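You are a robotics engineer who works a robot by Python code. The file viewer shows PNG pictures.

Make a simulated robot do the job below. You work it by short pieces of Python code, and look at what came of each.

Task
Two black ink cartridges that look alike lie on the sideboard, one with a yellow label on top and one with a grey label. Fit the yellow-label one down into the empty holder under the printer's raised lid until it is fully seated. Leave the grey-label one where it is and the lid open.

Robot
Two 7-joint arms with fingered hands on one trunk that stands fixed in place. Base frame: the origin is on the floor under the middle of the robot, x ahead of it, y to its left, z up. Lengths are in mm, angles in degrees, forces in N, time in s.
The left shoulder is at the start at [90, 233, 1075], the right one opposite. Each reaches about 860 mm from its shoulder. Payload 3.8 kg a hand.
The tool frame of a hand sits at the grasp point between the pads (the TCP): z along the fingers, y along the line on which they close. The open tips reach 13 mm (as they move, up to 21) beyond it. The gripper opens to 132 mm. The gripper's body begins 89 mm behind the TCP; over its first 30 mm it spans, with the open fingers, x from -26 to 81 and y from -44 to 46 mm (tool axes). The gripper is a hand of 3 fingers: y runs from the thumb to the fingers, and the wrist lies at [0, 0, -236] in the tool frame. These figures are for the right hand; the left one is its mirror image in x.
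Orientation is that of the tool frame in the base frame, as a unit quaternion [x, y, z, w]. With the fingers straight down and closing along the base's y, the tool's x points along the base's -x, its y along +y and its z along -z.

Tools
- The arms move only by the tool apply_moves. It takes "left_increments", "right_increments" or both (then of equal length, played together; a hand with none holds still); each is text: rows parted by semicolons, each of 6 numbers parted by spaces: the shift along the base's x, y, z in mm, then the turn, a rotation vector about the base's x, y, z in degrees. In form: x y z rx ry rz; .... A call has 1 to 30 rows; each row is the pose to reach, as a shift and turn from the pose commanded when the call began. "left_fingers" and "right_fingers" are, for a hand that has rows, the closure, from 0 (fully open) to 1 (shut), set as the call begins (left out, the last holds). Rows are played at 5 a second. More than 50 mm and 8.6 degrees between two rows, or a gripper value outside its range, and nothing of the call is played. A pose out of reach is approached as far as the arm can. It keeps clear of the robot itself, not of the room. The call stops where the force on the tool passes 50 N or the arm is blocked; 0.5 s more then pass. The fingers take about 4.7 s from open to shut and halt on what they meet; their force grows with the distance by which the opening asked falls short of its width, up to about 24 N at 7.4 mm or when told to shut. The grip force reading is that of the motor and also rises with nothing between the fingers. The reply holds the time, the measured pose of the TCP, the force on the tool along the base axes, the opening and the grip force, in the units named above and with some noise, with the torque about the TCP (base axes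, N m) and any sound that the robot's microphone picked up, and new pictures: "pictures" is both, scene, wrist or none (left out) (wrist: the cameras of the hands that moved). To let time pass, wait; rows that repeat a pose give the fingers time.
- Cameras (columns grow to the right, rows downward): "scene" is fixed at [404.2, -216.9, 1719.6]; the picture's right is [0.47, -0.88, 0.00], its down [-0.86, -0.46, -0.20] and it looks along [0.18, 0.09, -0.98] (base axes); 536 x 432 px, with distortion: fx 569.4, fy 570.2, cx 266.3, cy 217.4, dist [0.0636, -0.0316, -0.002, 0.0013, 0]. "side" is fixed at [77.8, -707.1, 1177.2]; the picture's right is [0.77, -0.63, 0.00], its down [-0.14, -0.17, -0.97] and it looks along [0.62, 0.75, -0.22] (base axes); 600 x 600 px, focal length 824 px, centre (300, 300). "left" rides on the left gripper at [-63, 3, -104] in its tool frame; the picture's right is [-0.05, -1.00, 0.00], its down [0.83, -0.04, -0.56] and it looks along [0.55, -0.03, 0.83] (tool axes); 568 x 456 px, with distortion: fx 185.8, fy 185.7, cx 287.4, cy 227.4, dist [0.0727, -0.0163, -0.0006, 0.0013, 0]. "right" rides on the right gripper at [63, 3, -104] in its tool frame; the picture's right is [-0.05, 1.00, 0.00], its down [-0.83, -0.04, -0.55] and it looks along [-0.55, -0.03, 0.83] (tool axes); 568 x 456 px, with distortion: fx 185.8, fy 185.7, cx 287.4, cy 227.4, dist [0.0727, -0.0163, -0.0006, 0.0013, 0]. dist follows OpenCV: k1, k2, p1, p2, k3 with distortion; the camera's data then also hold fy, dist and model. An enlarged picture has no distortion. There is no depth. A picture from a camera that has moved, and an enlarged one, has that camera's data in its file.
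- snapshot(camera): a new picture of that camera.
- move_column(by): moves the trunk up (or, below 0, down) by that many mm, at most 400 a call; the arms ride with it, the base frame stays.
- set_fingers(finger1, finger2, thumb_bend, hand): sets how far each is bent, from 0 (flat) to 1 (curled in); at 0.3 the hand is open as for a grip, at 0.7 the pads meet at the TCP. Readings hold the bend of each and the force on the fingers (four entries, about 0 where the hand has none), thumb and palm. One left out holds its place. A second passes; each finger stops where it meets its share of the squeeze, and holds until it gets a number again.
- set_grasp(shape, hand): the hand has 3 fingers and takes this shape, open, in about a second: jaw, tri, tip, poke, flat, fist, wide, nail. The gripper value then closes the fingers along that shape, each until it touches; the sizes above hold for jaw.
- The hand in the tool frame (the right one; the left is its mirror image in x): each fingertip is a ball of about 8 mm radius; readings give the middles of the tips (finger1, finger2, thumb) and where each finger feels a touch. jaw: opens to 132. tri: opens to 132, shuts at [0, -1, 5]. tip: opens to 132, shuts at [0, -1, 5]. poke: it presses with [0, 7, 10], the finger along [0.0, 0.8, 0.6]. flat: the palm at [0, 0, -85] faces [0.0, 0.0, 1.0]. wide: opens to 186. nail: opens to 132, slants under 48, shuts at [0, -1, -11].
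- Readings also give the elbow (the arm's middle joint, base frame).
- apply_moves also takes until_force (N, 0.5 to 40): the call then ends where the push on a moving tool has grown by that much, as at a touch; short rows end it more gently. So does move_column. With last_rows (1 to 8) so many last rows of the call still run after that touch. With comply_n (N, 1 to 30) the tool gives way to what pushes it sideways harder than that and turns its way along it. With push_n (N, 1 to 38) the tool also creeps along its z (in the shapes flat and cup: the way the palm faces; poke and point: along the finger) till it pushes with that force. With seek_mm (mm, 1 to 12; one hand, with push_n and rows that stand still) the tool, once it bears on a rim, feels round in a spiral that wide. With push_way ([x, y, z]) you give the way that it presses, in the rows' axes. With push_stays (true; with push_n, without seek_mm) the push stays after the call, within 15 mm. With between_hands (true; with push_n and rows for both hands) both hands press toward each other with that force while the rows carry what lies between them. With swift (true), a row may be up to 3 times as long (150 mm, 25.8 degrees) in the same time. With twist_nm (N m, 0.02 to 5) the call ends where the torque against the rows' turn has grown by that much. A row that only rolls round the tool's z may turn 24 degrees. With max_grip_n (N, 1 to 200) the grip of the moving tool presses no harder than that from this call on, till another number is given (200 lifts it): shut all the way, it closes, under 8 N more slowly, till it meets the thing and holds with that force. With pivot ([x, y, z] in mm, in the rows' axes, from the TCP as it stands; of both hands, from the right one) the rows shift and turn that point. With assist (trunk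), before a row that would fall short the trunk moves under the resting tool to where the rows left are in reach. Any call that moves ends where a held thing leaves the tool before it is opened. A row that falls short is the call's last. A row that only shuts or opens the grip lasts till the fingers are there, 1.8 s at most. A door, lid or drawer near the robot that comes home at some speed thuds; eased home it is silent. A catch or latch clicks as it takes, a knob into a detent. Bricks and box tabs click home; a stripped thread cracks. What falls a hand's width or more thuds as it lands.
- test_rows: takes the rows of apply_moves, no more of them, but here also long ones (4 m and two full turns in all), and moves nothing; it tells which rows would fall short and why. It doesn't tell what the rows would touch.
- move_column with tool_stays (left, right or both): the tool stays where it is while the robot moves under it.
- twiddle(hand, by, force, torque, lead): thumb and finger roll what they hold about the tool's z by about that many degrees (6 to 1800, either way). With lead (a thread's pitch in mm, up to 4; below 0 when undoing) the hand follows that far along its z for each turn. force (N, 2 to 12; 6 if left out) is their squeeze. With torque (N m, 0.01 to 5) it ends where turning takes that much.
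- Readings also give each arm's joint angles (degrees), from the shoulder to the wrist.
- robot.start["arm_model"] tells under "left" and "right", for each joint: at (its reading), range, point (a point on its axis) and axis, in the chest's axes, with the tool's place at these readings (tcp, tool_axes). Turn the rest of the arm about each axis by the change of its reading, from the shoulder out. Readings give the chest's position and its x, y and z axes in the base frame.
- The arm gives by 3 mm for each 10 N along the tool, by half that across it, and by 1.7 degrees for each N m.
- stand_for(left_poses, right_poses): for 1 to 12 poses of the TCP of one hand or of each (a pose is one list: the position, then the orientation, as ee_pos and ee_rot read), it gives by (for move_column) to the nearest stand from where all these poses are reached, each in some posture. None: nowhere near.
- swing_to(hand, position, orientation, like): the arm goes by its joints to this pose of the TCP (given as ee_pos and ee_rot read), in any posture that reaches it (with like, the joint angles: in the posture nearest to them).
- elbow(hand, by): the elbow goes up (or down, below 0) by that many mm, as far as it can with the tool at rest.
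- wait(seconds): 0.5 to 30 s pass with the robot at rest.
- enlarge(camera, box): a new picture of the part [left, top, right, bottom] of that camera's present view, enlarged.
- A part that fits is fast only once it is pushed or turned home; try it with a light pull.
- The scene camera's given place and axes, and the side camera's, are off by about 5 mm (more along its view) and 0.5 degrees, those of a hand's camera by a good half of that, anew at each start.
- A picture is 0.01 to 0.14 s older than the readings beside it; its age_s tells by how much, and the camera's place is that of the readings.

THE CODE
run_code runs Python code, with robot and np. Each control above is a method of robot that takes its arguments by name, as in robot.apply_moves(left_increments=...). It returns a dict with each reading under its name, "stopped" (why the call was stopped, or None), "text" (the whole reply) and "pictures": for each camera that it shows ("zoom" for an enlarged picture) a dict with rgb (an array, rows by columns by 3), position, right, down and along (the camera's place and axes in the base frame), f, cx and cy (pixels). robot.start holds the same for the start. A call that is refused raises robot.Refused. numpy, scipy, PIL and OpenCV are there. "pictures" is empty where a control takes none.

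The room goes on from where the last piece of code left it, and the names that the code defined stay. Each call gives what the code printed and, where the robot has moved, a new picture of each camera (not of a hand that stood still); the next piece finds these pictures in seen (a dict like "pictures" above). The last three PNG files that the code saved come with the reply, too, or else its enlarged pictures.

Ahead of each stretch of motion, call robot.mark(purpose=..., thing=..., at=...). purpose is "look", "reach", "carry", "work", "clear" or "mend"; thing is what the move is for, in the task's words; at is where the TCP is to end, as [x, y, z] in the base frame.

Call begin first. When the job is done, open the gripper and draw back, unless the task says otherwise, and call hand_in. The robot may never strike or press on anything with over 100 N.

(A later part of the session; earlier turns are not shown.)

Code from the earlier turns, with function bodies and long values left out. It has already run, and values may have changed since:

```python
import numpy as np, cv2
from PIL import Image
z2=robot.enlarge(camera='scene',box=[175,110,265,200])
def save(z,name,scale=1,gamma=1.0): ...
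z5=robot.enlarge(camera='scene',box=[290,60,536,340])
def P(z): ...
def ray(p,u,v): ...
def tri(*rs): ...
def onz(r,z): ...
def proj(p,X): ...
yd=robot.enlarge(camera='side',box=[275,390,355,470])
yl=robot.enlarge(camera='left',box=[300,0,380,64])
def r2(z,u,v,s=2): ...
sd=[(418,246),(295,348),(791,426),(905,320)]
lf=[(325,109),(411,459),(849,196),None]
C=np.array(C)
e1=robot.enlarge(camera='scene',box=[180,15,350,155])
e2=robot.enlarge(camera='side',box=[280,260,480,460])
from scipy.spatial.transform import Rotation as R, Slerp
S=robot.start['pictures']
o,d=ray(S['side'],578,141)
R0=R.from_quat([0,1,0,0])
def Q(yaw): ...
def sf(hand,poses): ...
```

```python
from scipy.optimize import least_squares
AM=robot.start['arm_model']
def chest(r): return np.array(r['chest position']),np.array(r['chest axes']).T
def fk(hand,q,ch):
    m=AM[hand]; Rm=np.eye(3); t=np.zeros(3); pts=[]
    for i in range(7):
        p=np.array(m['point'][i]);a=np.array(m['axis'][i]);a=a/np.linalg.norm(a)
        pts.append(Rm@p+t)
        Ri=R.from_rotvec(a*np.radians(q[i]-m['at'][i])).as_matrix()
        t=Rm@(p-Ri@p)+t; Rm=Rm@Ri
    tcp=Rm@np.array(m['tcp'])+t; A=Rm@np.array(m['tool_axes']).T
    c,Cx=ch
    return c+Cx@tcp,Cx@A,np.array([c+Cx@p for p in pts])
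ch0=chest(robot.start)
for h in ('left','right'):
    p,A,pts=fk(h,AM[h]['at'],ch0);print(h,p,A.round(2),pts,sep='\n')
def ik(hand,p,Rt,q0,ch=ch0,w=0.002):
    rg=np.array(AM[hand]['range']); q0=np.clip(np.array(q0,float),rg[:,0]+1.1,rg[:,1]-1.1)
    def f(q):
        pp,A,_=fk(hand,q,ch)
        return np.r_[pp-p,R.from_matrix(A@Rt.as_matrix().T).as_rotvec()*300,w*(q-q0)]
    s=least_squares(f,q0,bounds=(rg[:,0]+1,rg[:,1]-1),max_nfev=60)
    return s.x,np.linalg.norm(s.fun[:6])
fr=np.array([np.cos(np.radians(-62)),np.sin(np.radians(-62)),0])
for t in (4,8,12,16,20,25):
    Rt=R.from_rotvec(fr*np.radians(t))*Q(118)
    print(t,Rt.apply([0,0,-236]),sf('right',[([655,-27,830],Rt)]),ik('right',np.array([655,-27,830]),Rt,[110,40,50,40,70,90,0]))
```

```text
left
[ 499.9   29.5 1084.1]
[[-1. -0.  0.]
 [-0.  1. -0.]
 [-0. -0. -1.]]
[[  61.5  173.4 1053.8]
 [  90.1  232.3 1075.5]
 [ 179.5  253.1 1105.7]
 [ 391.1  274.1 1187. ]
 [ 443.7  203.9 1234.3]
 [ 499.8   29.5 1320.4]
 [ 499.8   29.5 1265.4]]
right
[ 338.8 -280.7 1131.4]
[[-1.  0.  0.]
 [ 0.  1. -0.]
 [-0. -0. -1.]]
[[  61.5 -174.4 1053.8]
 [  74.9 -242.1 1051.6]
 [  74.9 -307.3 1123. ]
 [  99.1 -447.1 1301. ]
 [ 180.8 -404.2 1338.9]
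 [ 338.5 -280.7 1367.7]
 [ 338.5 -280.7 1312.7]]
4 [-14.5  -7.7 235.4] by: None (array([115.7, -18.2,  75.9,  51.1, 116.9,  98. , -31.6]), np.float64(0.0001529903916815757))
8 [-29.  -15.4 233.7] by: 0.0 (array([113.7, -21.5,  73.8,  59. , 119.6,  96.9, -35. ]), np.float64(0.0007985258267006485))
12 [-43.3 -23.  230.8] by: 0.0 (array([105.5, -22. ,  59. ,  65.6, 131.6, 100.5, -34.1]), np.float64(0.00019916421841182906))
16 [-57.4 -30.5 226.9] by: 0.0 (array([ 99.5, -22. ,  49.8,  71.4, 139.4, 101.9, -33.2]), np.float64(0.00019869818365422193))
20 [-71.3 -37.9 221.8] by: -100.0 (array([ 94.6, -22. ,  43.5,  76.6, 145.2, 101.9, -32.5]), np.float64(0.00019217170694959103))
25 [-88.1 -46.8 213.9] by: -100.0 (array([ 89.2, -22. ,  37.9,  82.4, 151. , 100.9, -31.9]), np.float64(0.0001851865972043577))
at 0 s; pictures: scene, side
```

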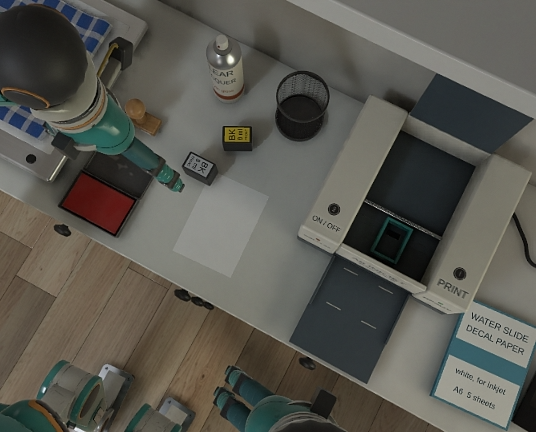

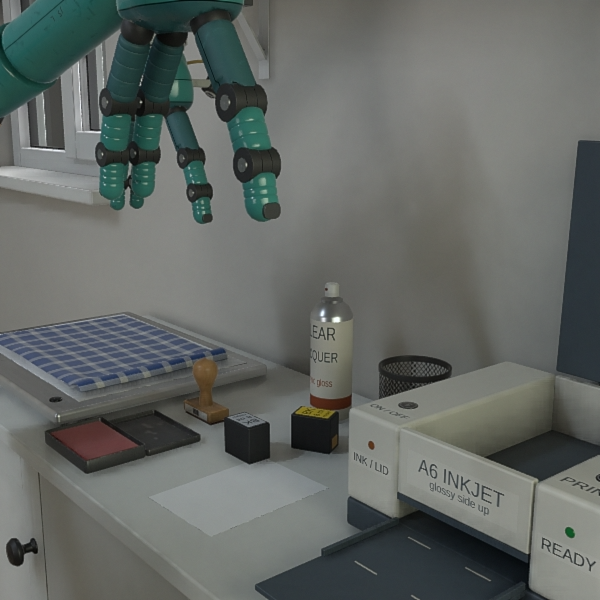

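```python
rng=np.random.default_rng(0)
def family(hand,p,Rt,n=40,ch=ch0):
    rg=np.array(AM[hand]['range']);out=[]
    for i in range(n):
        q,e=ik(hand,np.array(p,float),Rt,rng.uniform(rg[:,0],rg[:,1]),ch)
        if e<0.5: out.append(np.r_[q,fk(hand,q,ch)[2][3]])
    out=np.array(out)
    return out[np.argsort(out[:,2])] if len(out) else out
np.set_printoptions(linewidth=160)
print(family('right',[655,-27,830],Q(118),25))
print(family('right',[618,-319,880],Q(0),25))
```

```text
[[ 137.4   16.3 -146.    40.6  -18.2   68.8   -1.5  393.5 -147.  1147.8]
 [ 134.5   19.9 -132.6   40.8  -33.    71.     3.4  399.7 -164.2 1139.8]
 [ 134.4   20.1 -131.9   40.8  -33.8   71.1    3.7  400.  -165.1 1139.2]
 [ 122.1   25.3  -91.6   41.2  -74.4   83.4   12.8  411.8 -199.  1092.7]
 [ 119.9   25.2  -84.8   41.2  -80.7   85.9   13.3  412.6 -201.3 1083. ]
 [ 110.6   21.6  -54.8   40.9 -109.3   97.1   12.3  410.9 -197.5 1039. ]
 [ 106.3   17.1  -37.    40.7   52.7 -103.2 -171.   406.1 -185.1 1016. ]
 [ 106.3   17.1  -37.    40.7   52.7 -103.2 -171.   406.1 -185.1 1016. ]
 [ 109.8  -10.5   52.2   40.9  137.1  105.8  -22.   366.4  -77.4 1006.3]
 [ 120.1  -14.2   85.6   41.2  -71.9  -96.4  151.8  358.2  -54.3 1042. ]
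 [ 120.7  -14.2   87.5   41.2  106.5   95.8  -28.3  358.   -53.6 1044.4]
 [ 130.5  -12.2  117.7   41.1  -98.2  -85.9  151.   357.4  -50.9 1083.3]
 [ 131.9  -11.4  122.8   41.    77.4   84.2  -28.7  358.   -52.2 1089.9]]
[[ 130.7   68.3 -110.4   72.1  115.2  -77.2  -65.6  340.2 -415.8 1170.2]
 [ 110.1   68.8  -74.    72.1  -83.8   91.7  118.5  342.7 -435.3 1104.1]
 [ 102.2   66.5  -59.3   71.9   88.3  -98.2  -61.2  345.4 -435.  1074.9]
 [  91.1   58.4  -34.3   71.4 -108.4  110.6  116.5  353.1 -419.5 1020.4]
 [  89.    55.5  -27.9   71.2 -113.7  114.   115.   355.8 -411.6 1006.1]
 [ 108.5    2.4   71.2   72.2  114.5  114.    47.1  396.9 -150.3 1006.4]
 [ 120.8    0.6   92.9   72.3   96.2  100.8   43.3  395.7 -126.  1063.8]
 [ 125.2    1.2  100.6   72.2   90.1   95.9   43.   394.4 -122.8 1085.5]
 [ 142.9   10.9  134.8   71.7   60.7   74.2   48.7  382.9 -146.8 1183.4]
 [ 143.3   11.3  135.7   71.6 -120.2  -73.7 -131.   382.5 -148.2 1185.7]
 [ 144.    12.1  137.2   71.6   58.2   72.7   49.6  381.7 -151.1 1190. ]]
at 0 s; pictures: none, as the robot has not moved
```

```python
for j4 in (2,10,20,30,41,50,60,72):
    q=np.array(AM['right']['at']);q[3]=j4;pts=fk('right',q,ch0)[2];print(j4,np.linalg.norm(pts[5]-pts[1]).round(0),end='; ')
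print()
p0=np.array(robot.start['right_ee_pos'])
def rows(poses,p0,Rs):
    return '; '.join(' '.join('%.2f'%v for v in np.r_[np.array(p)-p0,(Rt*Rs.inv()).as_rotvec(degrees=True)]) for p,Rt in poses)
def T(poses,p0=p0,Rs=R0,**k):
    print(robot.test_rows(right_increments=rows(poses,p0,Rs),**k)['text']);print()
T([([450,-280,1060],Q(0)),([560,-280,980],Q(0)),([618,-319,960],Q(0)),([618,-319,880],Q(0))])
T([([380,-280,1020],Q(10)),([480,-260,970],Q(30)),([580,-200,960],Q(70)),([640,-60,930],Q(118)),([655,-27,880],Q(118)),([655,-27,830],Q(118))])
T([([450,-280,1060],Q(20)),([560,-240,980],Q(60)),([640,-100,950],Q(110)),([655,-27,880],Q(118)),([655,-27,830],Q(118))])
```

```text
2 621.0; 10 623.0; 20 621.0; 30 614.0; 41 601.0; 50 587.0; 60 567.0; 72 537.0; 
right hand would fall short: row 3, 4 (row 3: joint 2 at its end (1 is at the shoulder); short by 63.0 mm and 0.0 degrees; another posture of the arm reaches the last pose; with assist the robot looks for a place from which the rows are in reach)
right fingertips at the last pose, as now bent (base frame): [[605.0, -245.0, 876.0], [629.0, -245.0, 876.0], [616.0, -394.0, 877.0]]

right hand would fall short: row 3, 4, 5, 6 (row 3: joint 2 at its end (1 is at the shoulder); short by 54.0 mm and 19.0 degrees; another posture of the arm reaches the last pose; with assist the robot looks for a place from which the rows are in reach)
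right fingertips at the last pose, as now bent (base frame): [[594.0, -72.0, 826.0], [582.0, -51.0, 826.0], [720.0, 8.0, 827.0]]

right hand would fall short: row 2, 3, 4, 5 (row 2: joint 2 at its end (1 is at the shoulder); short by 21.0 mm and 6.0 degrees; another posture of the arm reaches the last pose; with assist the robot looks for a place from which the rows are in reach)
right fingertips at the last pose, as now bent (base frame): [[594.0, -72.0, 826.0], [582.0, -51.0, 826.0], [720.0, 8.0, 827.0]]
at 0 s; pictures: scene, side
```

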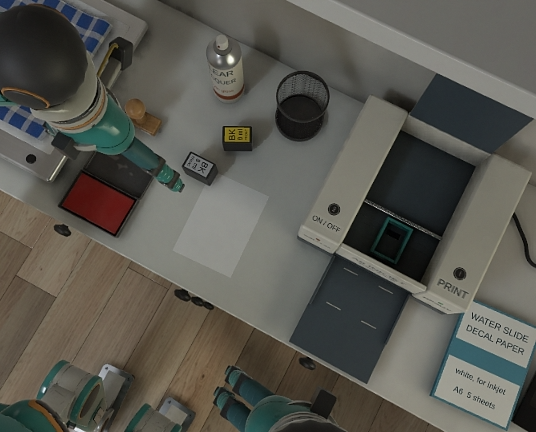

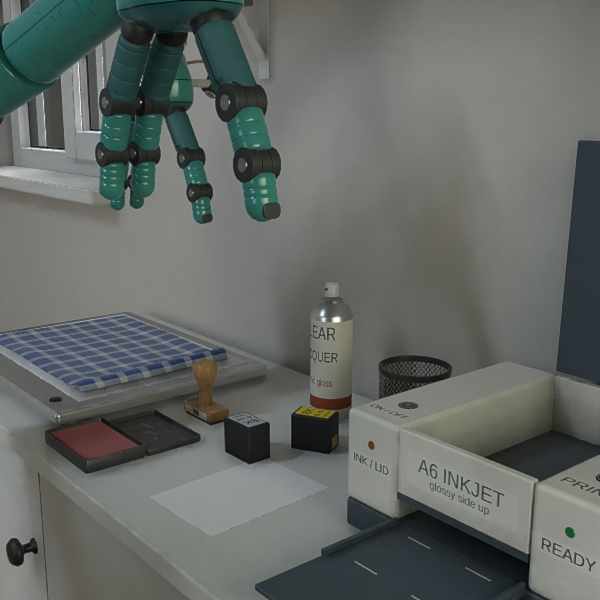

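```python
qs=np.array(AM['right']['at'])
pt=np.array([610,-75,970.])
qt,e=ik('right',pt,Q(105),[130,45,-95,65,-70,90,30]);print(qt,e)
for s in np.linspace(0,1,11):
    p,A,pts=fk('right',qs+(qt-qs)*s,ch0)
    print(round(s,1),'tcp',p,'z',A[:,2].round(2),'wrist',pts[5],'elbow',pts[3])
print(robot.test_rows(left_increments="-10 30 0 0 0 0; -20 65 0 0 0 0; -30 100 0 0 0 0; -35 120 0 0 0 0")['text'])
print(robot.test_rows(left_increments="-10 30 -5 0 0 0; -20 65 -10 0 0 0; -30 100 -15 0 0 0; -35 120 -20 0 0 0")['text'])
e3=robot.enlarge(camera='side',box=[200,0,600,300]);save(e3,'a.png',1.5,0.7)
e4=robot.enlarge(camera='scene',box=[250,0,536,200]);save(e4,'b.png',1.5,0.8)
```

```text
[134.9  42.8 -91.3  63.2 -67.7  91.8  33.1] 0.00010319849080100987
0.0 tcp [ 338.8 -280.7 1131.4] z [ 0. -0. -1.] wrist [ 338.5 -280.7 1367.7] elbow [  99.1 -447.1 1301. ]
0.1 tcp [ 365.5 -323.1 1133.4] z [ 0.1  0.2 -1. ] wrist [ 347.5 -366.5 1365. ] elbow [  96.7 -490.  1259. ]
0.2 tcp [ 395.4 -354.1 1118.2] z [ 0.1  0.3 -0.9] wrist [ 367.9 -434.7 1338.6] elbow [ 110.6 -521.1 1212.8]
0.3 tcp [ 430.3 -365.8 1090.3] z [ 0.1  0.5 -0.9] wrist [ 402.7 -476.  1297.5] elbow [ 140.  -537.8 1168.6]
0.4 tcp [ 468.7 -354.4 1056.5] z [ 0.1  0.6 -0.8] wrist [ 450.  -484.9 1252.6] elbow [ 181.8 -539.  1132. ]
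0.5 tcp [ 506.4 -321.  1023.4] z [ 0.   0.6 -0.8] wrist [ 503.2 -460.9 1213.8] elbow [ 231.  -524.4 1107.5]
0.6 tcp [ 538.8 -271.2  995.3] z [-0.1  0.6 -0.8] wrist [ 553.5 -407.9 1187.4] elbow [ 281.9 -494.9 1097.5]
0.7 tcp [ 563.1 -213.7  974.2] z [-0.1  0.5 -0.8] wrist [ 592.9 -333.8 1175.5] elbow [ 328.2 -452.5 1102.6]
0.8 tcp [ 580.4 -157.8  961.2] z [-0.1  0.4 -0.9] wrist [ 615.9 -247.9 1176.7] elbow [ 364.4 -400.  1121.4]
0.9 tcp [ 594.5 -110.5  958.4] z [-0.1  0.2 -1. ] wrist [ 621.1 -159.3 1188. ] elbow [ 386.3 -340.6 1150.6]
1.0 tcp [610. -75. 970.] z [ 0.  0. -1.] wrist [ 610.1  -75.  1206.3] elbow [ 391.2 -277.8 1185.7]
every row is in reach
left fingertips at the last pose, as now bent (base frame): [[477.0, 224.0, 1079.0], [453.0, 224.0, 1079.0], [465.0, 75.0, 1080.0]]
every row is in reach
left fingertips at the last pose, as now bent (base frame): [[477.0, 224.0, 1059.0], [453.0, 224.0, 1059.0], [465.0, 75.0, 1060.0]]
at 0 s; pictures: scene, side, a.png, b.png
```

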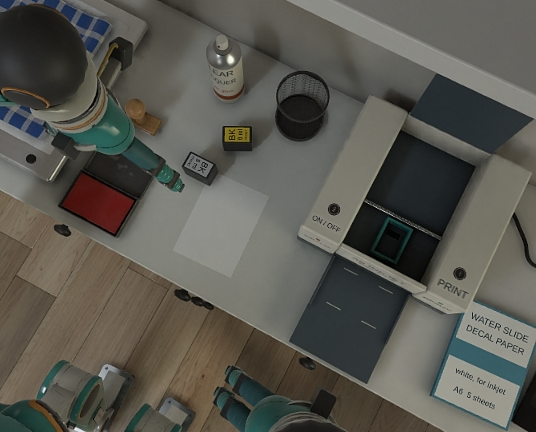

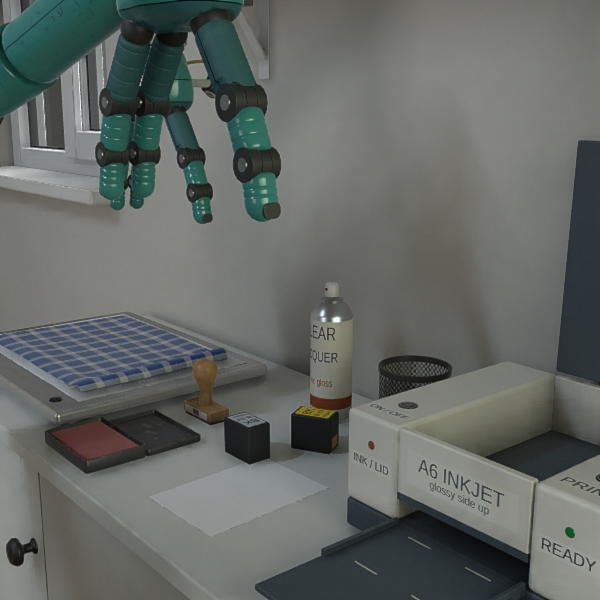

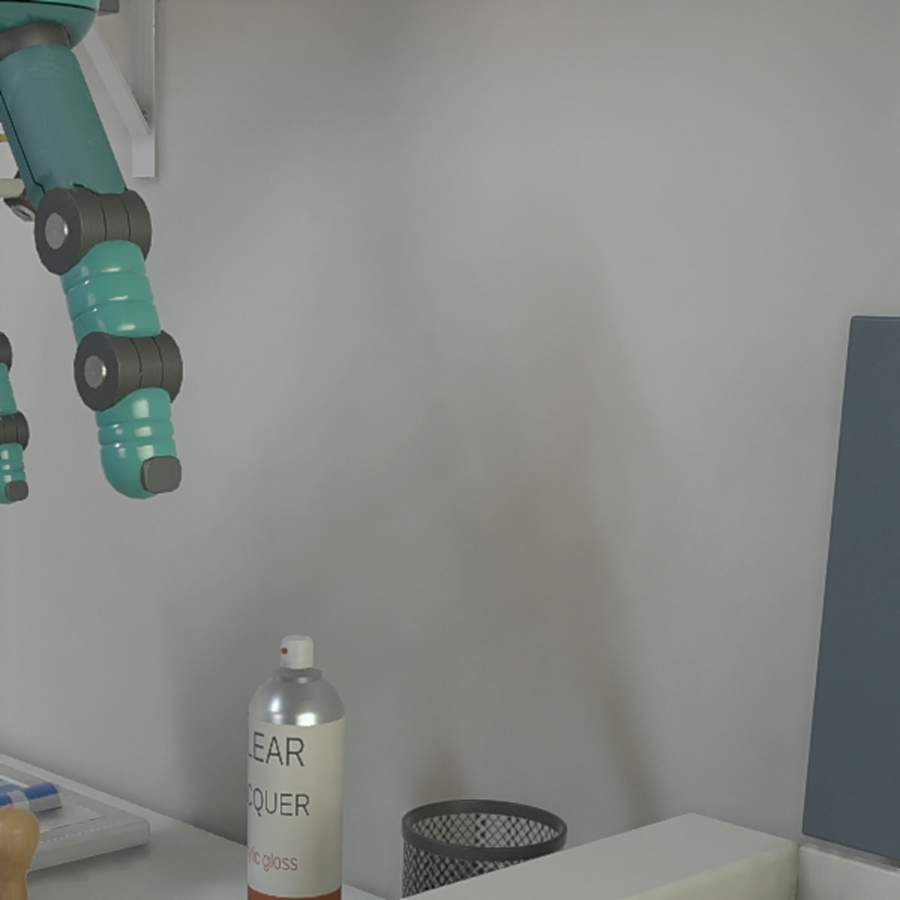

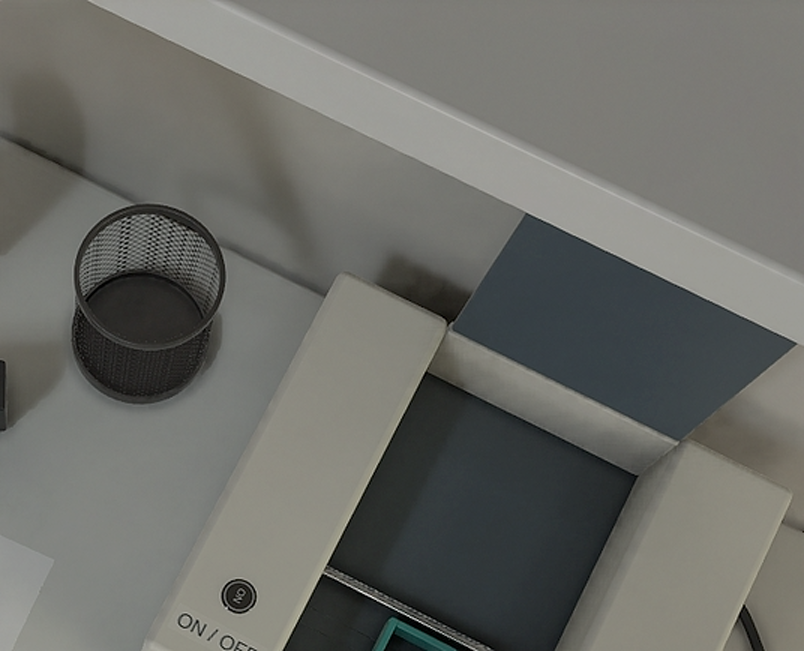

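```python
def ease(n): 
    s=np.arange(1,n+1)/n; return s*s*(3-2*s)
def txt(a): return '; '.join(' '.join('%.2f'%v for v in r) for r in a)
def brief(r,h='right'):
    print('t',r['time'],'stopped',r['stopped'])
    for k in ('ee_pos','ee_rot','ft_force','wrist_torque','grip_width','gripper_force','finger forces','fingertips','joint angles','elbow'):
        print(' ',k,np.array(r[h+'_'+k]).tolist())
    print('  chest',r['chest position'])
s=ease(10)[:,None]
L=s*np.array([-35,120,0,0,0,0]); Rr=s*np.array([50,0,-30,0,0,0])
print(robot.test_rows(left_increments=txt(L),right_increments=txt(Rr))['text'])
robot.mark(purpose='reach',thing='yellow-label cartridge',at=[655,-27,835])
r=robot.apply_moves(left_increments=txt(L),right_increments=txt(Rr),right_fingers=0.53)
print(r['text'])
ch=chest(r);qs=np.array(r['right_joint angles'])
pt=np.array([605,-70,980.])
qt,e=ik('right',pt,Q(108),[130,45,-95,65,-70,90,30],ch);print(qt,e)
for s in np.linspace(0,1,11):
    p,A,pts=fk('right',qs+(qt-qs)*s,ch)
    print(round(s,1),'tcp',p,'z',A[:,2].round(2),'wrist',pts[5],'elbow',pts[3])
```

```text
every row is in reach
left fingertips at the last pose, as now bent (base frame): [[477.0, 224.0, 1079.0], [453.0, 224.0, 1079.0], [465.0, 75.0, 1080.0]]
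right fingertips at the last pose, as now bent (base frame): [[377.0, -206.0, 1096.0], [401.0, -206.0, 1096.0], [389.0, -355.0, 1097.0]]
time: 2.5
left_ee_pos: [464.5, 148.4, 1082.9]
left_ee_rot: [0.0, 1.0, 0.0, -0.001]
left_ft_force: [-0.4, -1.0, 0.1]
left_wrist_torque: [0.01, -0.01, 0.01]
left_grip_width: 131.7
left_gripper_force: 0.0
left_shape: jaw
left_bend: [0.3, 0.3, 0.3]
left_finger forces: [0.0, 0.0, 0.1, 0.0, 0.0, 0.1]
left_fingertips: [[-11.9, 74.6, 4.7], [11.6, 73.4, 5.5], [-0.5, -75.0, 3.8]]
left_joint angles: [140.3, 67.2, -75.2, 97.4, -61.1, 105.6, -24.1]
left_elbow: [326.5, 399.1, 1223.3]
right_ee_pos: [389.0, -280.7, 1101.1]
right_ee_rot: [0.0, 1.0, 0.0, 0.0]
right_ft_force: [-0.5, 0.6, -0.1]
right_wrist_torque: [0.0, -0.02, 0.03]
right_grip_width: 61.9
right_gripper_force: 0.0
right_shape: jaw
right_bend: [0.51, 0.51, 0.51]
right_finger forces: [0.1, 0.0, 0.1, 0.0, 0.0, 0.0]
right_fingertips: [[11.5, 39.9, 5.2], [-12.2, 39.0, 5.6], [0.3, -40.8, 4.0]]
right_joint angles: [21.5, 137.6, 32.2, 103.7, -41.0, 95.1, 128.9]
right_elbow: [146.5, -448.7, 1289.2]
left joints allow a turn about the tool's z of: [150.0, -210.0]
right joints allow a turn about the tool's z of: [50.0, -310.0]
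trunk travel left (down, up): [-364.0, 118.0]
chest position: [43.6, -0.6, 1063.6]
chest axes: [[0.8846, 0.0001, -0.4663], [0.0, 1.0, 0.0001], [0.4663, 0.0, 0.8846]]
[135.9  42.6 -91.2  63.5 -67.1  92.5  30.9] 8.070163379671117e-06
0.0 tcp [ 388.1 -280.4 1101.1] z [ 0. -0. -1.] wrist [ 388.  -280.3 1337.4] elbow [ 146.4 -449.8 1288.7]
0.1 tcp [ 406.8 -334.4 1107.5] z [ 0.1  0.2 -1. ] wrist [ 386.9 -371.6 1339.9] elbow [ 127.6 -491.5 1251.4]
0.2 tcp [ 426.5 -373.5 1092.9] z [ 0.1  0.3 -0.9] wrist [ 394.6 -445.9 1315.5] elbow [ 127.3 -522.6 1205.4]
0.3 tcp [ 452.2 -389.3 1063.1] z [ 0.1  0.4 -0.9] wrist [ 418.1 -492.4 1272.9] elbow [ 146.1 -540.2 1158.2]
0.4 tcp [ 483.9 -377.6 1027.3] z [ 0.1  0.5 -0.8] wrist [ 458.  -504.2 1225.1] elbow [ 181.6 -542.2 1117.5]
0.5 tcp [ 517.4 -339.9  994.4] z [ 0.   0.6 -0.8] wrist [ 508.  -479.7 1184.6] elbow [ 228.6 -527.8 1089.6]
0.6 tcp [ 546.7 -283.5  969.8] z [-0.1  0.6 -0.8] wrist [ 558.  -423.2 1159.9] elbow [ 280.1 -497.9 1078.6]
0.7 tcp [ 568.1 -218.7  955.3] z [-0.1  0.5 -0.8] wrist [ 597.6 -343.4 1153.8] elbow [ 328.3 -454.3 1086. ]
0.8 tcp [ 582.  -156.7  951. ] z [-0.2  0.4 -0.9] wrist [ 619.6 -251.2 1164.3] elbow [ 366.  -400.2 1110.2]
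0.9 tcp [ 592.6 -106.   957.8] z [-0.1  0.2 -1. ] wrist [ 621.4 -157.3 1186.6] elbow [ 387.5 -339.4 1147.4]
1.0 tcp [605. -70. 980.] z [ 0. -0. -1.] wrist [ 605.1  -70.  1216.3] elbow [ 389.2 -275.6 1191.8]
at 2 s; pictures: scene, right, left, side
```

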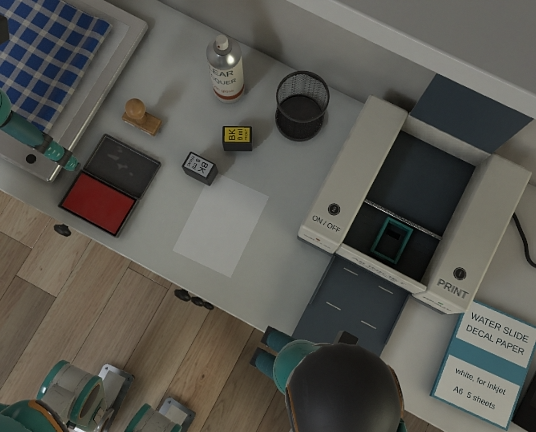

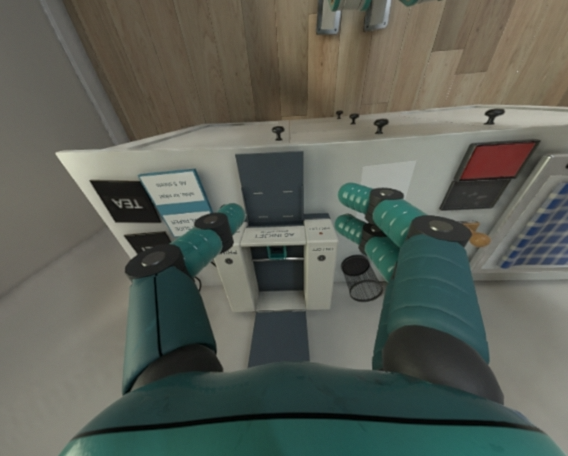

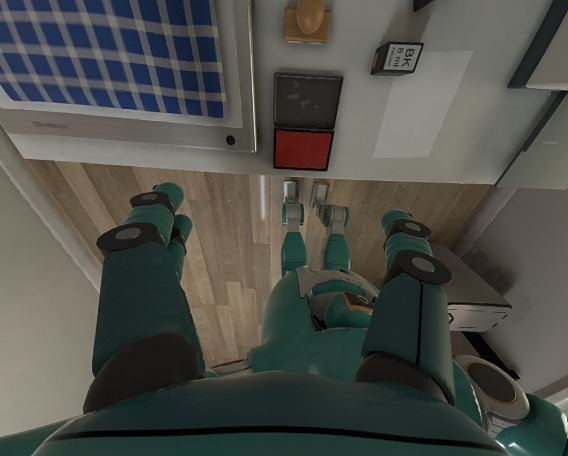

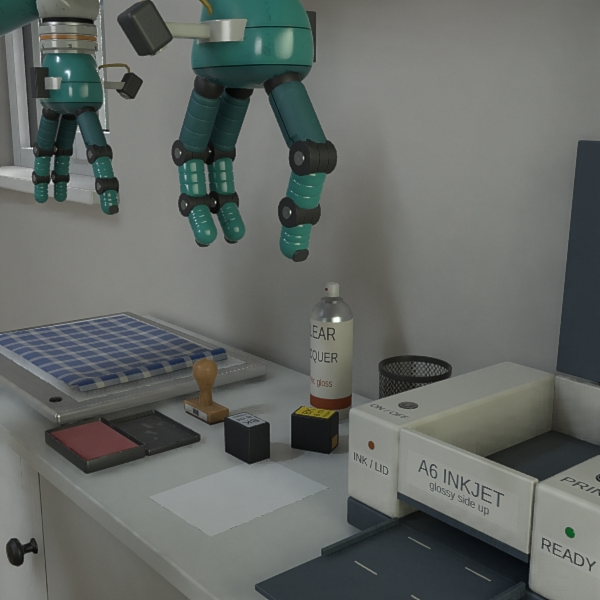

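```python
h2=robot.enlarge(camera='right',box=[245,222,315,282])
def boxd(p,lo,hi): return np.linalg.norm(np.maximum(0,np.maximum(np.array(lo)-p,p-np.array(hi))))
HP=[([12,40,5],9),([-12,40,5],9),([0,-41,4],10),([12,50,-50],14),([-12,50,-50],14),([0,-52,-50],15),([66,3,-104],25)]
for pt,yw in (([605,-70,980],108),([570,-75,985],108),([550,-80,985],105),([550,-80,1000],105),([530,-90,1000],100)):
    qt,e=ik('right',np.array(pt,float),Q(yw),[130,45,-95,65,-70,90,30],ch)
    dm=1e9;zm=1e9
    for s in np.linspace(0,1,41):
        p,A,pts=fk('right',qs+(qt-qs)*s,ch);zm=min(zm,p[2])
        dm=min(dm,min(boxd(p+A@np.array(h),[560,-455,797],[795,-183,913])-rad for h,rad in HP))
    print(pt,qt,round(dm),round(zm))
```

```text
[605, -70, 980] [135.9  42.6 -91.2  63.5 -67.1  92.5  30.9] 13 951
[570, -75, 985] [137.3  48.2 -90.8  75.7 -66.2  91.2  37.4] 31 967
[550, -80, 985] [138.1  51.3 -90.9  82.2 -65.6  90.2  43.7] 37 972
[550, -80, 1000] [138.9  51.1 -89.9  80.8 -65.2  92.1  43.2] 47 984
[530, -90, 1000] [140.3  54.8 -91.   87.3 -64.   90.7  50.7] 52 988
at 2 s; pictures: 048_zoom.png
```

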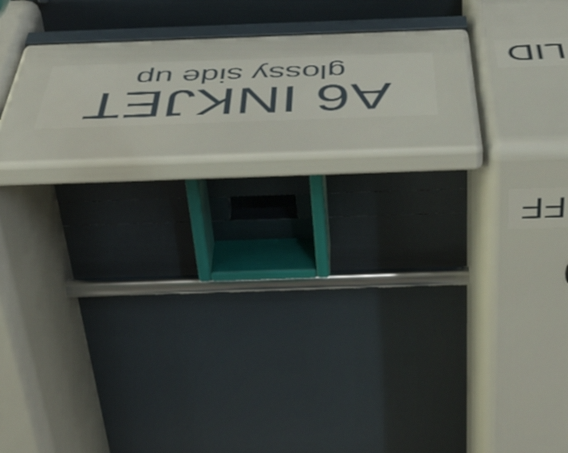

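```python
pt=np.array([550,-80,995.])
qt,e=ik('right',pt,Q(105),[130,45,-95,65,-70,90,30],ch)
robot.mark(purpose='reach',thing='yellow-label cartridge',at=[655,-27,835])
r=robot.swing_to(hand='right',position=pt.tolist(),orientation=Q(105).as_quat().tolist(),like=qt.round(1).tolist())
brief(r)
pc=np.array(r['right_ee_pos']);Rc=R.from_quat(r['right_ee_rot'])
T([([610,-50,950],Q(114)),([650,-29,900],Q(118)),([655,-27,875],Q(118)),([655,-27,830],Q(118)),([650,-32,900],Q(118)),([630,-90,965],Q(95)),([615,-200,970],Q(45)),([618,-319,950],Q(0)),([618,-319,880],Q(0))],pc,Rc)
```

```text
t 7.3 stopped None
  ee_pos [549.7, -80.1, 995.6]
  ee_rot [0.793, -0.609, 0.0, 0.0]
  ft_force [0.3, 0.2, 0.0]
  wrist_torque [-0.03, -0.03, 0.0]
  grip_width 61.9
  gripper_force 0.1
  finger forces [0.1, 0.1, 0.1, 0.0, 0.1, 0.1]
  fingertips [[11.5, 39.9, 5.2], [-12.2, 39.0, 5.6], [0.3, -40.8, 4.0]]
  joint angles [137.9, 51.2, -88.5, 81.0, -66.1, 92.7, 43.7]
  elbow [373.7, -319.9, 1207.7]
  chest [43.5, -0.1, 1062.3]
every row is in reach
right fingertips at the last pose, as now bent (base frame): [[606.0, -280.0, 874.0], [630.0, -280.0, 874.0], [618.0, -360.0, 875.0]]
at 7 s; pictures: scene, right, side
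```

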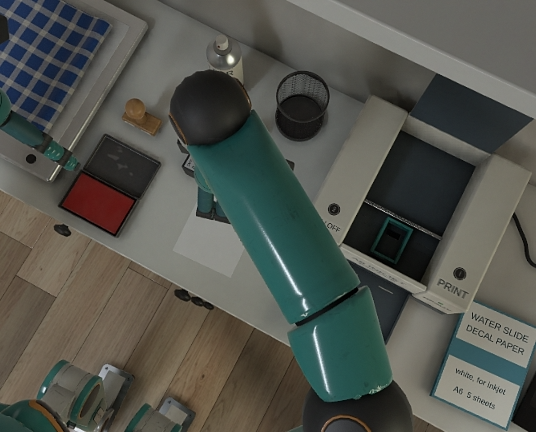

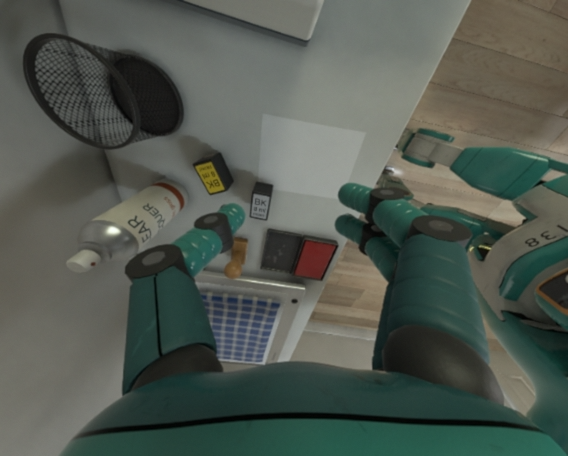

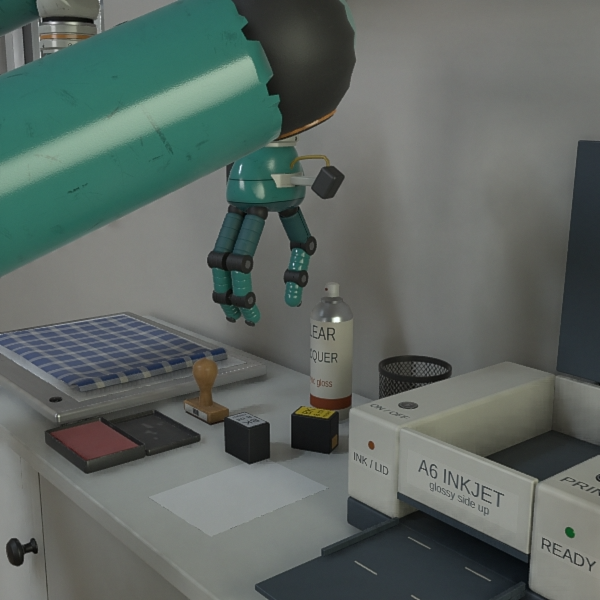

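```python
def label_corners(z,guess):
    p=P(z);im=p['rgb'].astype(float)
    yv=(im[...,0]+im[...,1])/2-im[...,2]
    g=proj(p,guess)
    m0=np.zeros(yv.shape,np.uint8);cv2.fillConvexPoly(m0,g.round().astype(np.int32),1)
    th=np.percentile(yv[m0>0],75)*0.5
    m=(cv2.GaussianBlur(yv,(0,0),0.7)>th).astype(np.uint8)
    cs,_=cv2.findContours(m,cv2.RETR_EXTERNAL,cv2.CHAIN_APPROX_NONE)
    c=max(cs,key=lambda c:cv2.contourArea(c)/(1+np.linalg.norm(c[:,0].mean(0)-g.mean(0))/30))
    hull=cv2.convexHull(c);ap=cv2.approxPolyDP(hull,0.03*cv2.arcLength(hull,True),True)[:,0].astype(float)
    assert len(ap)==4,ap
    gg=g-g.mean(0)+ap.mean(0)
    ap=np.array([ap[np.argmin(np.linalg.norm(ap-x,axis=1))] for x in gg])
    c=c[:,0].astype(float);Ls=[]
    for i in range(4):
        a,b=ap[i],ap[(i+1)%4];d=(b-a)/np.linalg.norm(b-a);n=np.array([-d[1],d[0]])
        t=(c-a)@d/np.linalg.norm(b-a);k=(abs((c-a)@n)<4)&(t>0.1)&(t<0.9)
        vx,vy,x0,y0=cv2.fitLine(c[k].astype(np.float32),cv2.DIST_HUBER,0,0.01,0.01)[:,0]
        n=np.array([-vy,vx]);
        if n@(np.array([x0,y0])-ap.mean(0))<0:n=-n
        Ls.append((n,n@[x0,y0]+0.5))
    return np.array([np.linalg.solve(np.array([Ls[i-1][0],Ls[i][0]]),[Ls[i-1][1],Ls[i][1]]) for i in range(4)])
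y1=robot.enlarge(camera='right',box=[175,143,250,203])
c1=label_corners(y1,C);print(c1)
for i in range(4):
    print(tri(ray(y1,*c1[i]),r2(yd,*sd[i])), tri(ray(y1,*c1[i]),r2(yl,*lf[i])) if lf[i] else '', onz(ray(y1,*c1[i]),839))
k1=robot.enlarge(camera='right',box=[50,160,210,290])
save(k1,'a.png',2,0.8)
```

```text
[[258.3 377.2]
 [370.5 346.5]
 [270.8 142.7]
 [150.9 178.9]]
(array([652.6,  -8.6, 841.7]), [0.24805145814515572, 0.24805145814501878]) (array([655.4,  -4. , 833.1]), [0.07040806584633556, 0.0704080658465844]) [653.3  -7.  839. ]
(array([631.5, -19.5, 841.6]), [0.28353678598967647, 0.2835367859898242]) (array([633.6, -15.3, 833.3]), [0.08381883237421967, 0.08381883237421728]) [632. -18. 839.]
(array([650.1, -54.7, 841.3]), [0.6190040443091217, 0.6190040443092417]) (array([652.5, -51.5, 833. ]), [0.12173164049856605, 0.12173164049870934]) [650.4 -53.5 839. ]
(array([671.2, -43.8, 841.4]), [0.6174724748109995, 0.6174724748109629])  [671.7 -42.5 839. ]
at 7 s; pictures: a.png
```

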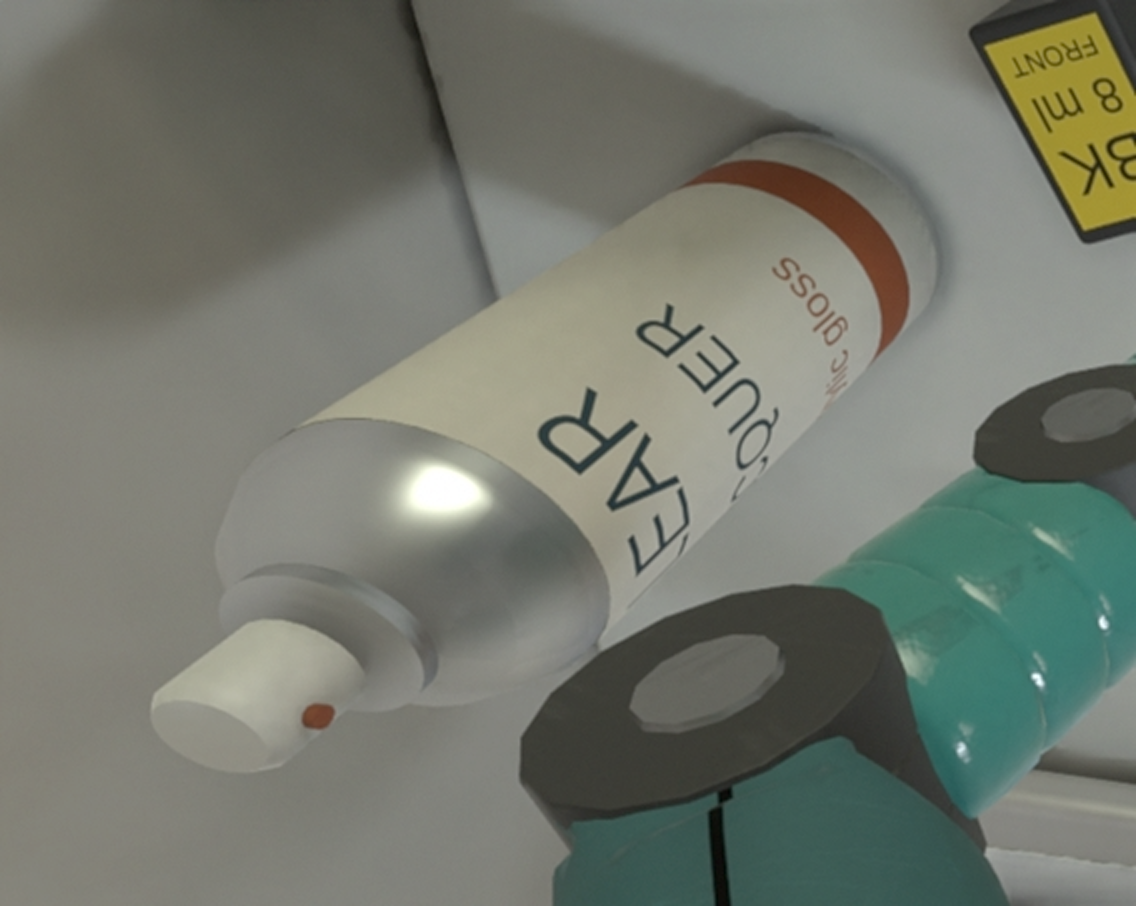

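```python
print('can top',tri(r2(k1,208,737),r2(e2,312,140)),tri(r2(k1,208,737),r2(e1,264,147)))
print('dot',tri(r2(k1,318,716),r2(e2,278,176)),tri(r2(k1,318,716),r2(e1,247,195)))
# can silhouette tangents in plan
for uv in ((300,426),(684,187),(620,612),(878,355)):
    o,d=r2(k1,*uv);print(uv,o,np.degrees(np.arctan2(d[1],d[0])))
# knuckle at t=2.5
Pr=dict(S['right']);Pr.update({k:P(h2)[k] for k in('position','right','down','along')})
pt25=np.array([389.0,-280.7,1101.1])
def tool(X,p,Rt): return Rt.inv().apply(np.array(X)-p)
X,e=tri(ray(S['side'],298.5,157),ray(Pr,152.5,258));print('thumb knuckle face',tool(X,pt25,R0),e)
X2,e=tri(ray(S['side'],286,212),ray(Pr,211,221));print('thumb distal face',tool(X2,pt25,R0),e)
xk=tool(X,pt25,R0)[0]
for uv in ((520,760),(705,683),(885,625)):
    o,d=r2(k1,*uv);o=tool(o,pc,Rc);d=Rc.inv().apply(d);print(o+d*(xk-o[0])/d[0])
s1=robot.enlarge(camera='side',box=[190,130,400,340]);save(s1,'a.png',2,0.7)
```

```text
can top (array([721.8,  20.8, 973.7]), [0.3473951857481568, 0.3473951857482714]) (array([740.6,  37.8, 959.9]), [1.9954069473811074, 1.9954069473811458])
dot (array([713.5,  21.5, 967.4]), [0.3120481560031735, 0.31204815600320834]) (array([730.6,  37.5, 953.8]), [2.1721742303929132, 2.1721742303928786])
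(300, 426) [ 564.6 -141.2 1099.1] 39.70140358160819
(684, 187) [ 564.6 -141.2 1099.1] 39.85036019530401
(620, 612) [ 564.6 -141.2 1099.1] 52.215387679508694
(878, 355) [ 564.6 -141.2 1099.1] 52.42844299236941
thumb knuckle face [ 10.7 -54.7 -47.5] [2.7912095340256076, 2.7912095340259575]
thumb distal face [  9.3 -41.8 -15.9] [1.6302817445170166, 1.6302817445171285]
[ 10.7 -64.4 -50.2]
[ 10.7 -57.2 -44.2]
[ 10.7 -48.4 -39.4]
at 7 s; pictures: a.png
```

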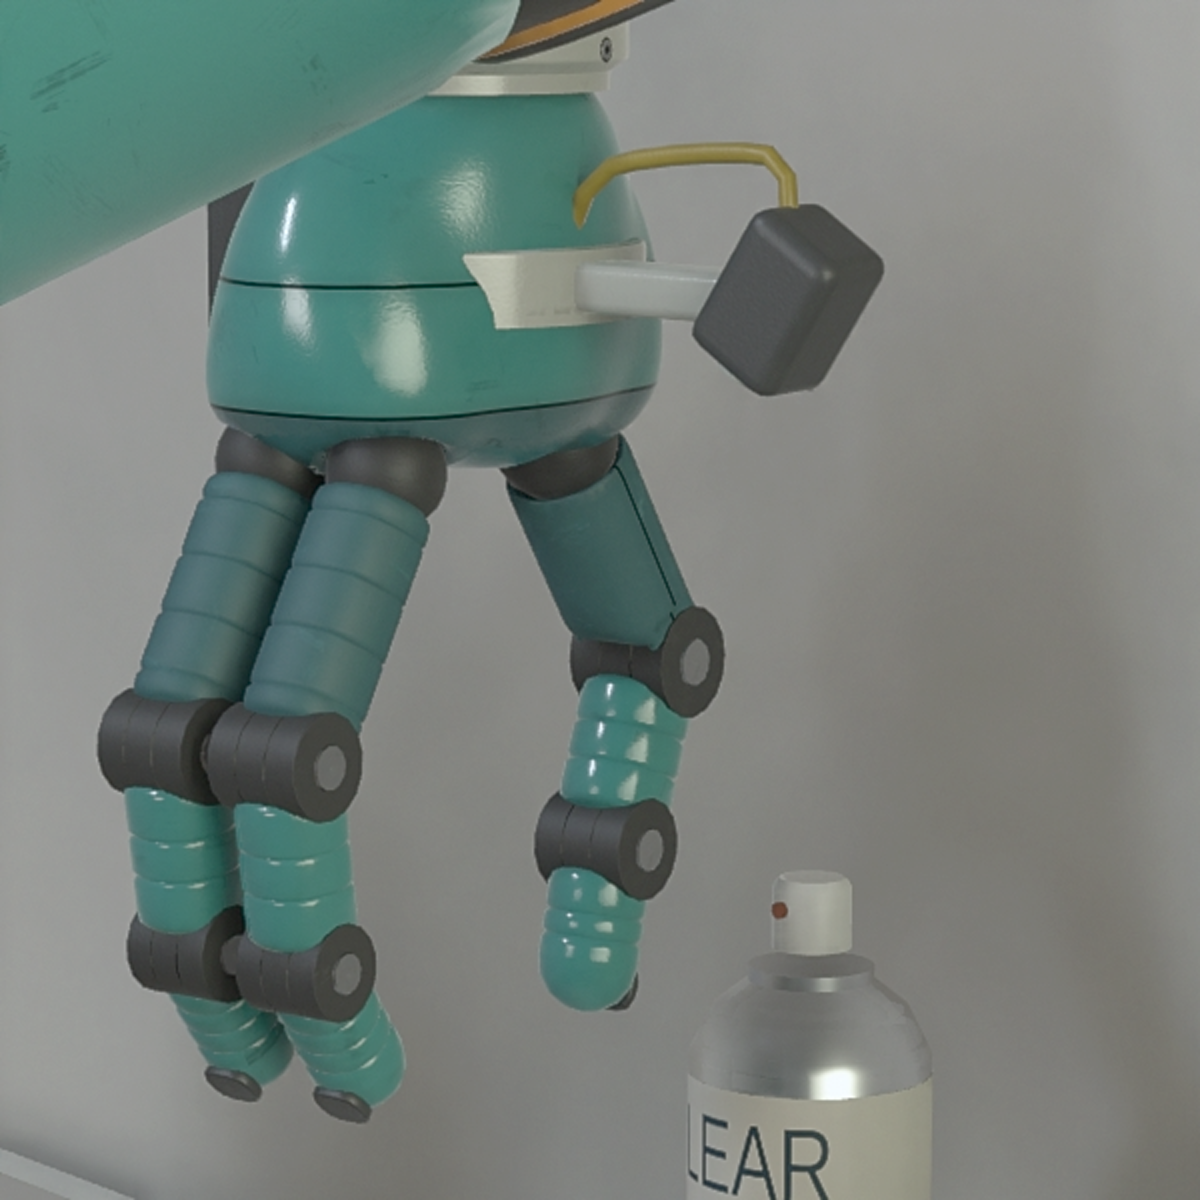

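```python
from scipy.special import comb
def bez(ctrl,s):
    ctrl=np.array(ctrl,float);n=len(ctrl)-1
    return sum(comb(n,i)*(1-s[:,None])**(n-i)*s[:,None]**i*ctrl[i] for i in range(n+1))
cmd=dict(p=np.array([550,-80,995.]),R=Q(105))
def plan(ctrl,Rt,n,rs=None):
    s=ease(n);ps=bez([cmd['p']]+list(ctrl),s)
    sl=Slerp([0,1],R.concatenate([cmd['R'],Rt]))
    ss=s if rs is None else rs(s)
    return [(p,sl(float(np.clip(a,0,1)))) for p,a in zip(ps,ss)]
def go(poses,**k):
    r=robot.apply_moves(right_increments=rows(poses,cmd['p'],cmd['R']),**k)
    if r['stopped'] is None and 'push_n' not in k: cmd['p'],cmd['R']=np.array(poses[-1][0],float),poses[-1][1]
    else: cmd['p'],cmd['R']=np.array(r['right_ee_pos']),R.from_quat(r['right_ee_rot'])
    brief(r);return r
robot.mark(purpose='reach',thing='yellow-label cartridge',at=[652,-29,832])
r=go(plan([[625,-42,950],[645,-33,868]],Q(118),10),right_fingers=0.63)
```

```text
t 9.7 stopped None
  ee_pos [646.7, -32.2, 869.0]
  ee_rot [0.857, -0.515, -0.002, 0.0]
  ft_force [0.1, -0.2, 0.2]
  wrist_torque [0.0, -0.01, -0.01]
  grip_width 49.7
  gripper_force 0.1
  finger forces [0.1, 0.0, 0.1, 0.0, 0.0, 0.1]
  fingertips [[11.6, 32.3, 4.9], [-12.4, 32.1, 4.7], [0.3, -32.4, 4.0]]
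  joint angles [125.3, 29.3, -90.3, 46.9, -73.6, 86.3, 15.2]
  elbow [411.0, -216.6, 1113.4]
  chest [43.6, 0.0, 1062.3]
at 10 s; pictures: scene, right, side
```

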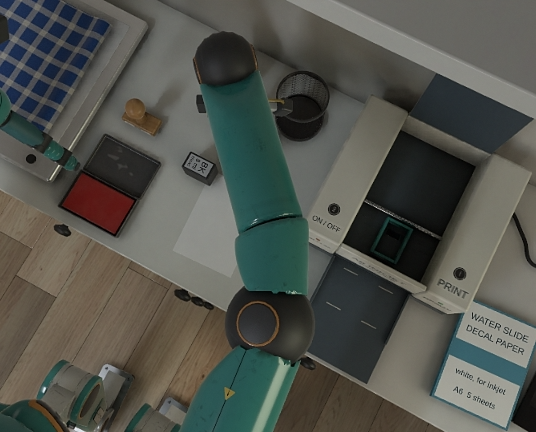

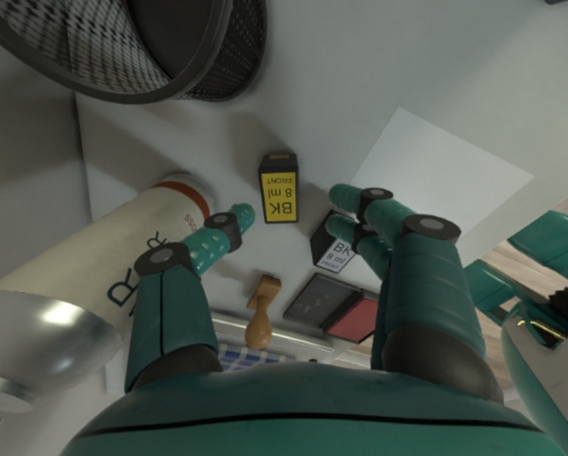

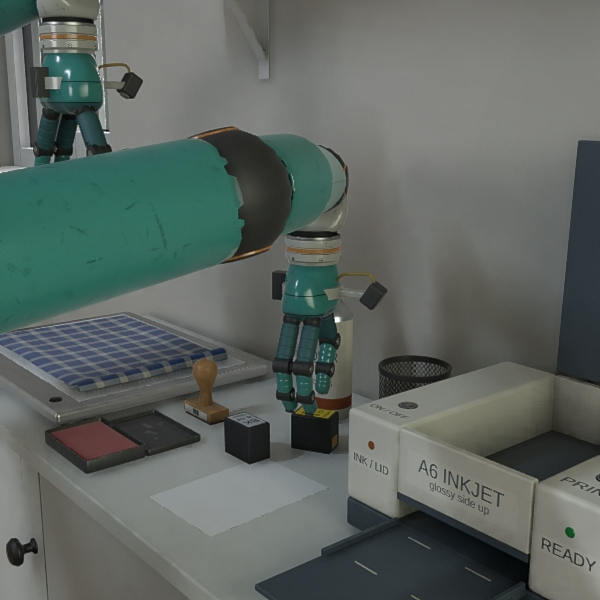

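```python
y2=robot.enlarge(camera='right',box=[215,135,355,247])
C2=C+np.array([-8,-4.5,0])
c2=label_corners(y2,C2)
Cn=np.array([tri(ray(y1,*c1[i]),ray(y2,*c2[i]))[0] for i in range(4)])
print(Cn,Cn.mean(0),[np.linalg.norm(Cn[i]-Cn[(i+1)%4]).round(2) for i in range(4)],tri(ray(y1,*c1[0]),ray(y2,*c2[0]))[1])
LAB=np.array([[20,-12,0],[20,12,0],[-20,12,0],[-20,-12,0.]])  # cartridge frame: x rear, y left, z up, origin label centre
def pnp(z,c,X0,R00,obj=LAB):
    f=lambda v:(proj(z,(R.from_rotvec(v[3:])*R00).apply(obj)+v[:3])-c).ravel()
    s=least_squares(f,np.r_[X0,0,0,0]);return s.x[:3],R.from_rotvec(s.x[3:])*R00,np.abs(s.fun).max()
X,Rk,e=pnp(y2,c2,C2.mean(0),R.from_euler('z',118,degrees=True));print(X,Rk.as_euler('xyz',degrees=True),e)
X1,Rk1,e=pnp(y1,c1,C2.mean(0),R.from_euler('z',118,degrees=True));print(X1,Rk1.as_euler('xyz',degrees=True),e)
pc=np.array(r['right_ee_pos']);Rc=R.from_quat(r['right_ee_rot'])
print('in tool',tool(X,pc,Rc))
im=cv2.resize((255*(P(y2)['rgb']/255)**0.7).astype(np.uint8),None,fx=2,fy=2,interpolation=cv2.INTER_CUBIC)
for t_ in r['right_fingertips']:
    W=pc+Rc.apply(t_);u=proj(y2,W)[0]*2+0.5;dep=(W-P(y2)['position'])@P(y2)['along']
    cv2.circle(im,tuple(u.round().astype(int)),int(2*8*P(y2)['f']/dep),(255,0,0),1)
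Image.fromarray(im).save('a.png')
k2=robot.enlarge(camera='right',box=[0,160,280,420]);save(k2,'b.png',2,0.7)
s2=robot.enlarge(camera='side',box=[250,320,390,460]);save(s2,'c.png',2,0.7)
```

```text
[[654.   -6.  837.1]
 [632.3 -17.5 837.7]
 [651.  -53.3 837.3]
 [672.7 -41.8 836.4]] [652.5 -29.6 837.1] [np.float64(24.51), np.float64(40.34), np.float64(24.62), np.float64(40.38)] [0.010397441499914542, 0.01039744149992089]
[652.9 -31.1 840. ] [  0.5   0.1 117.4] 0.15226594109770986
[651.9 -30.2 838.8] [ -0.1   0.  117.4] 0.0965898261674738
in tool [ 2.  -6.1 29. ]
at 10 s; pictures: a.png, b.png, c.png
```

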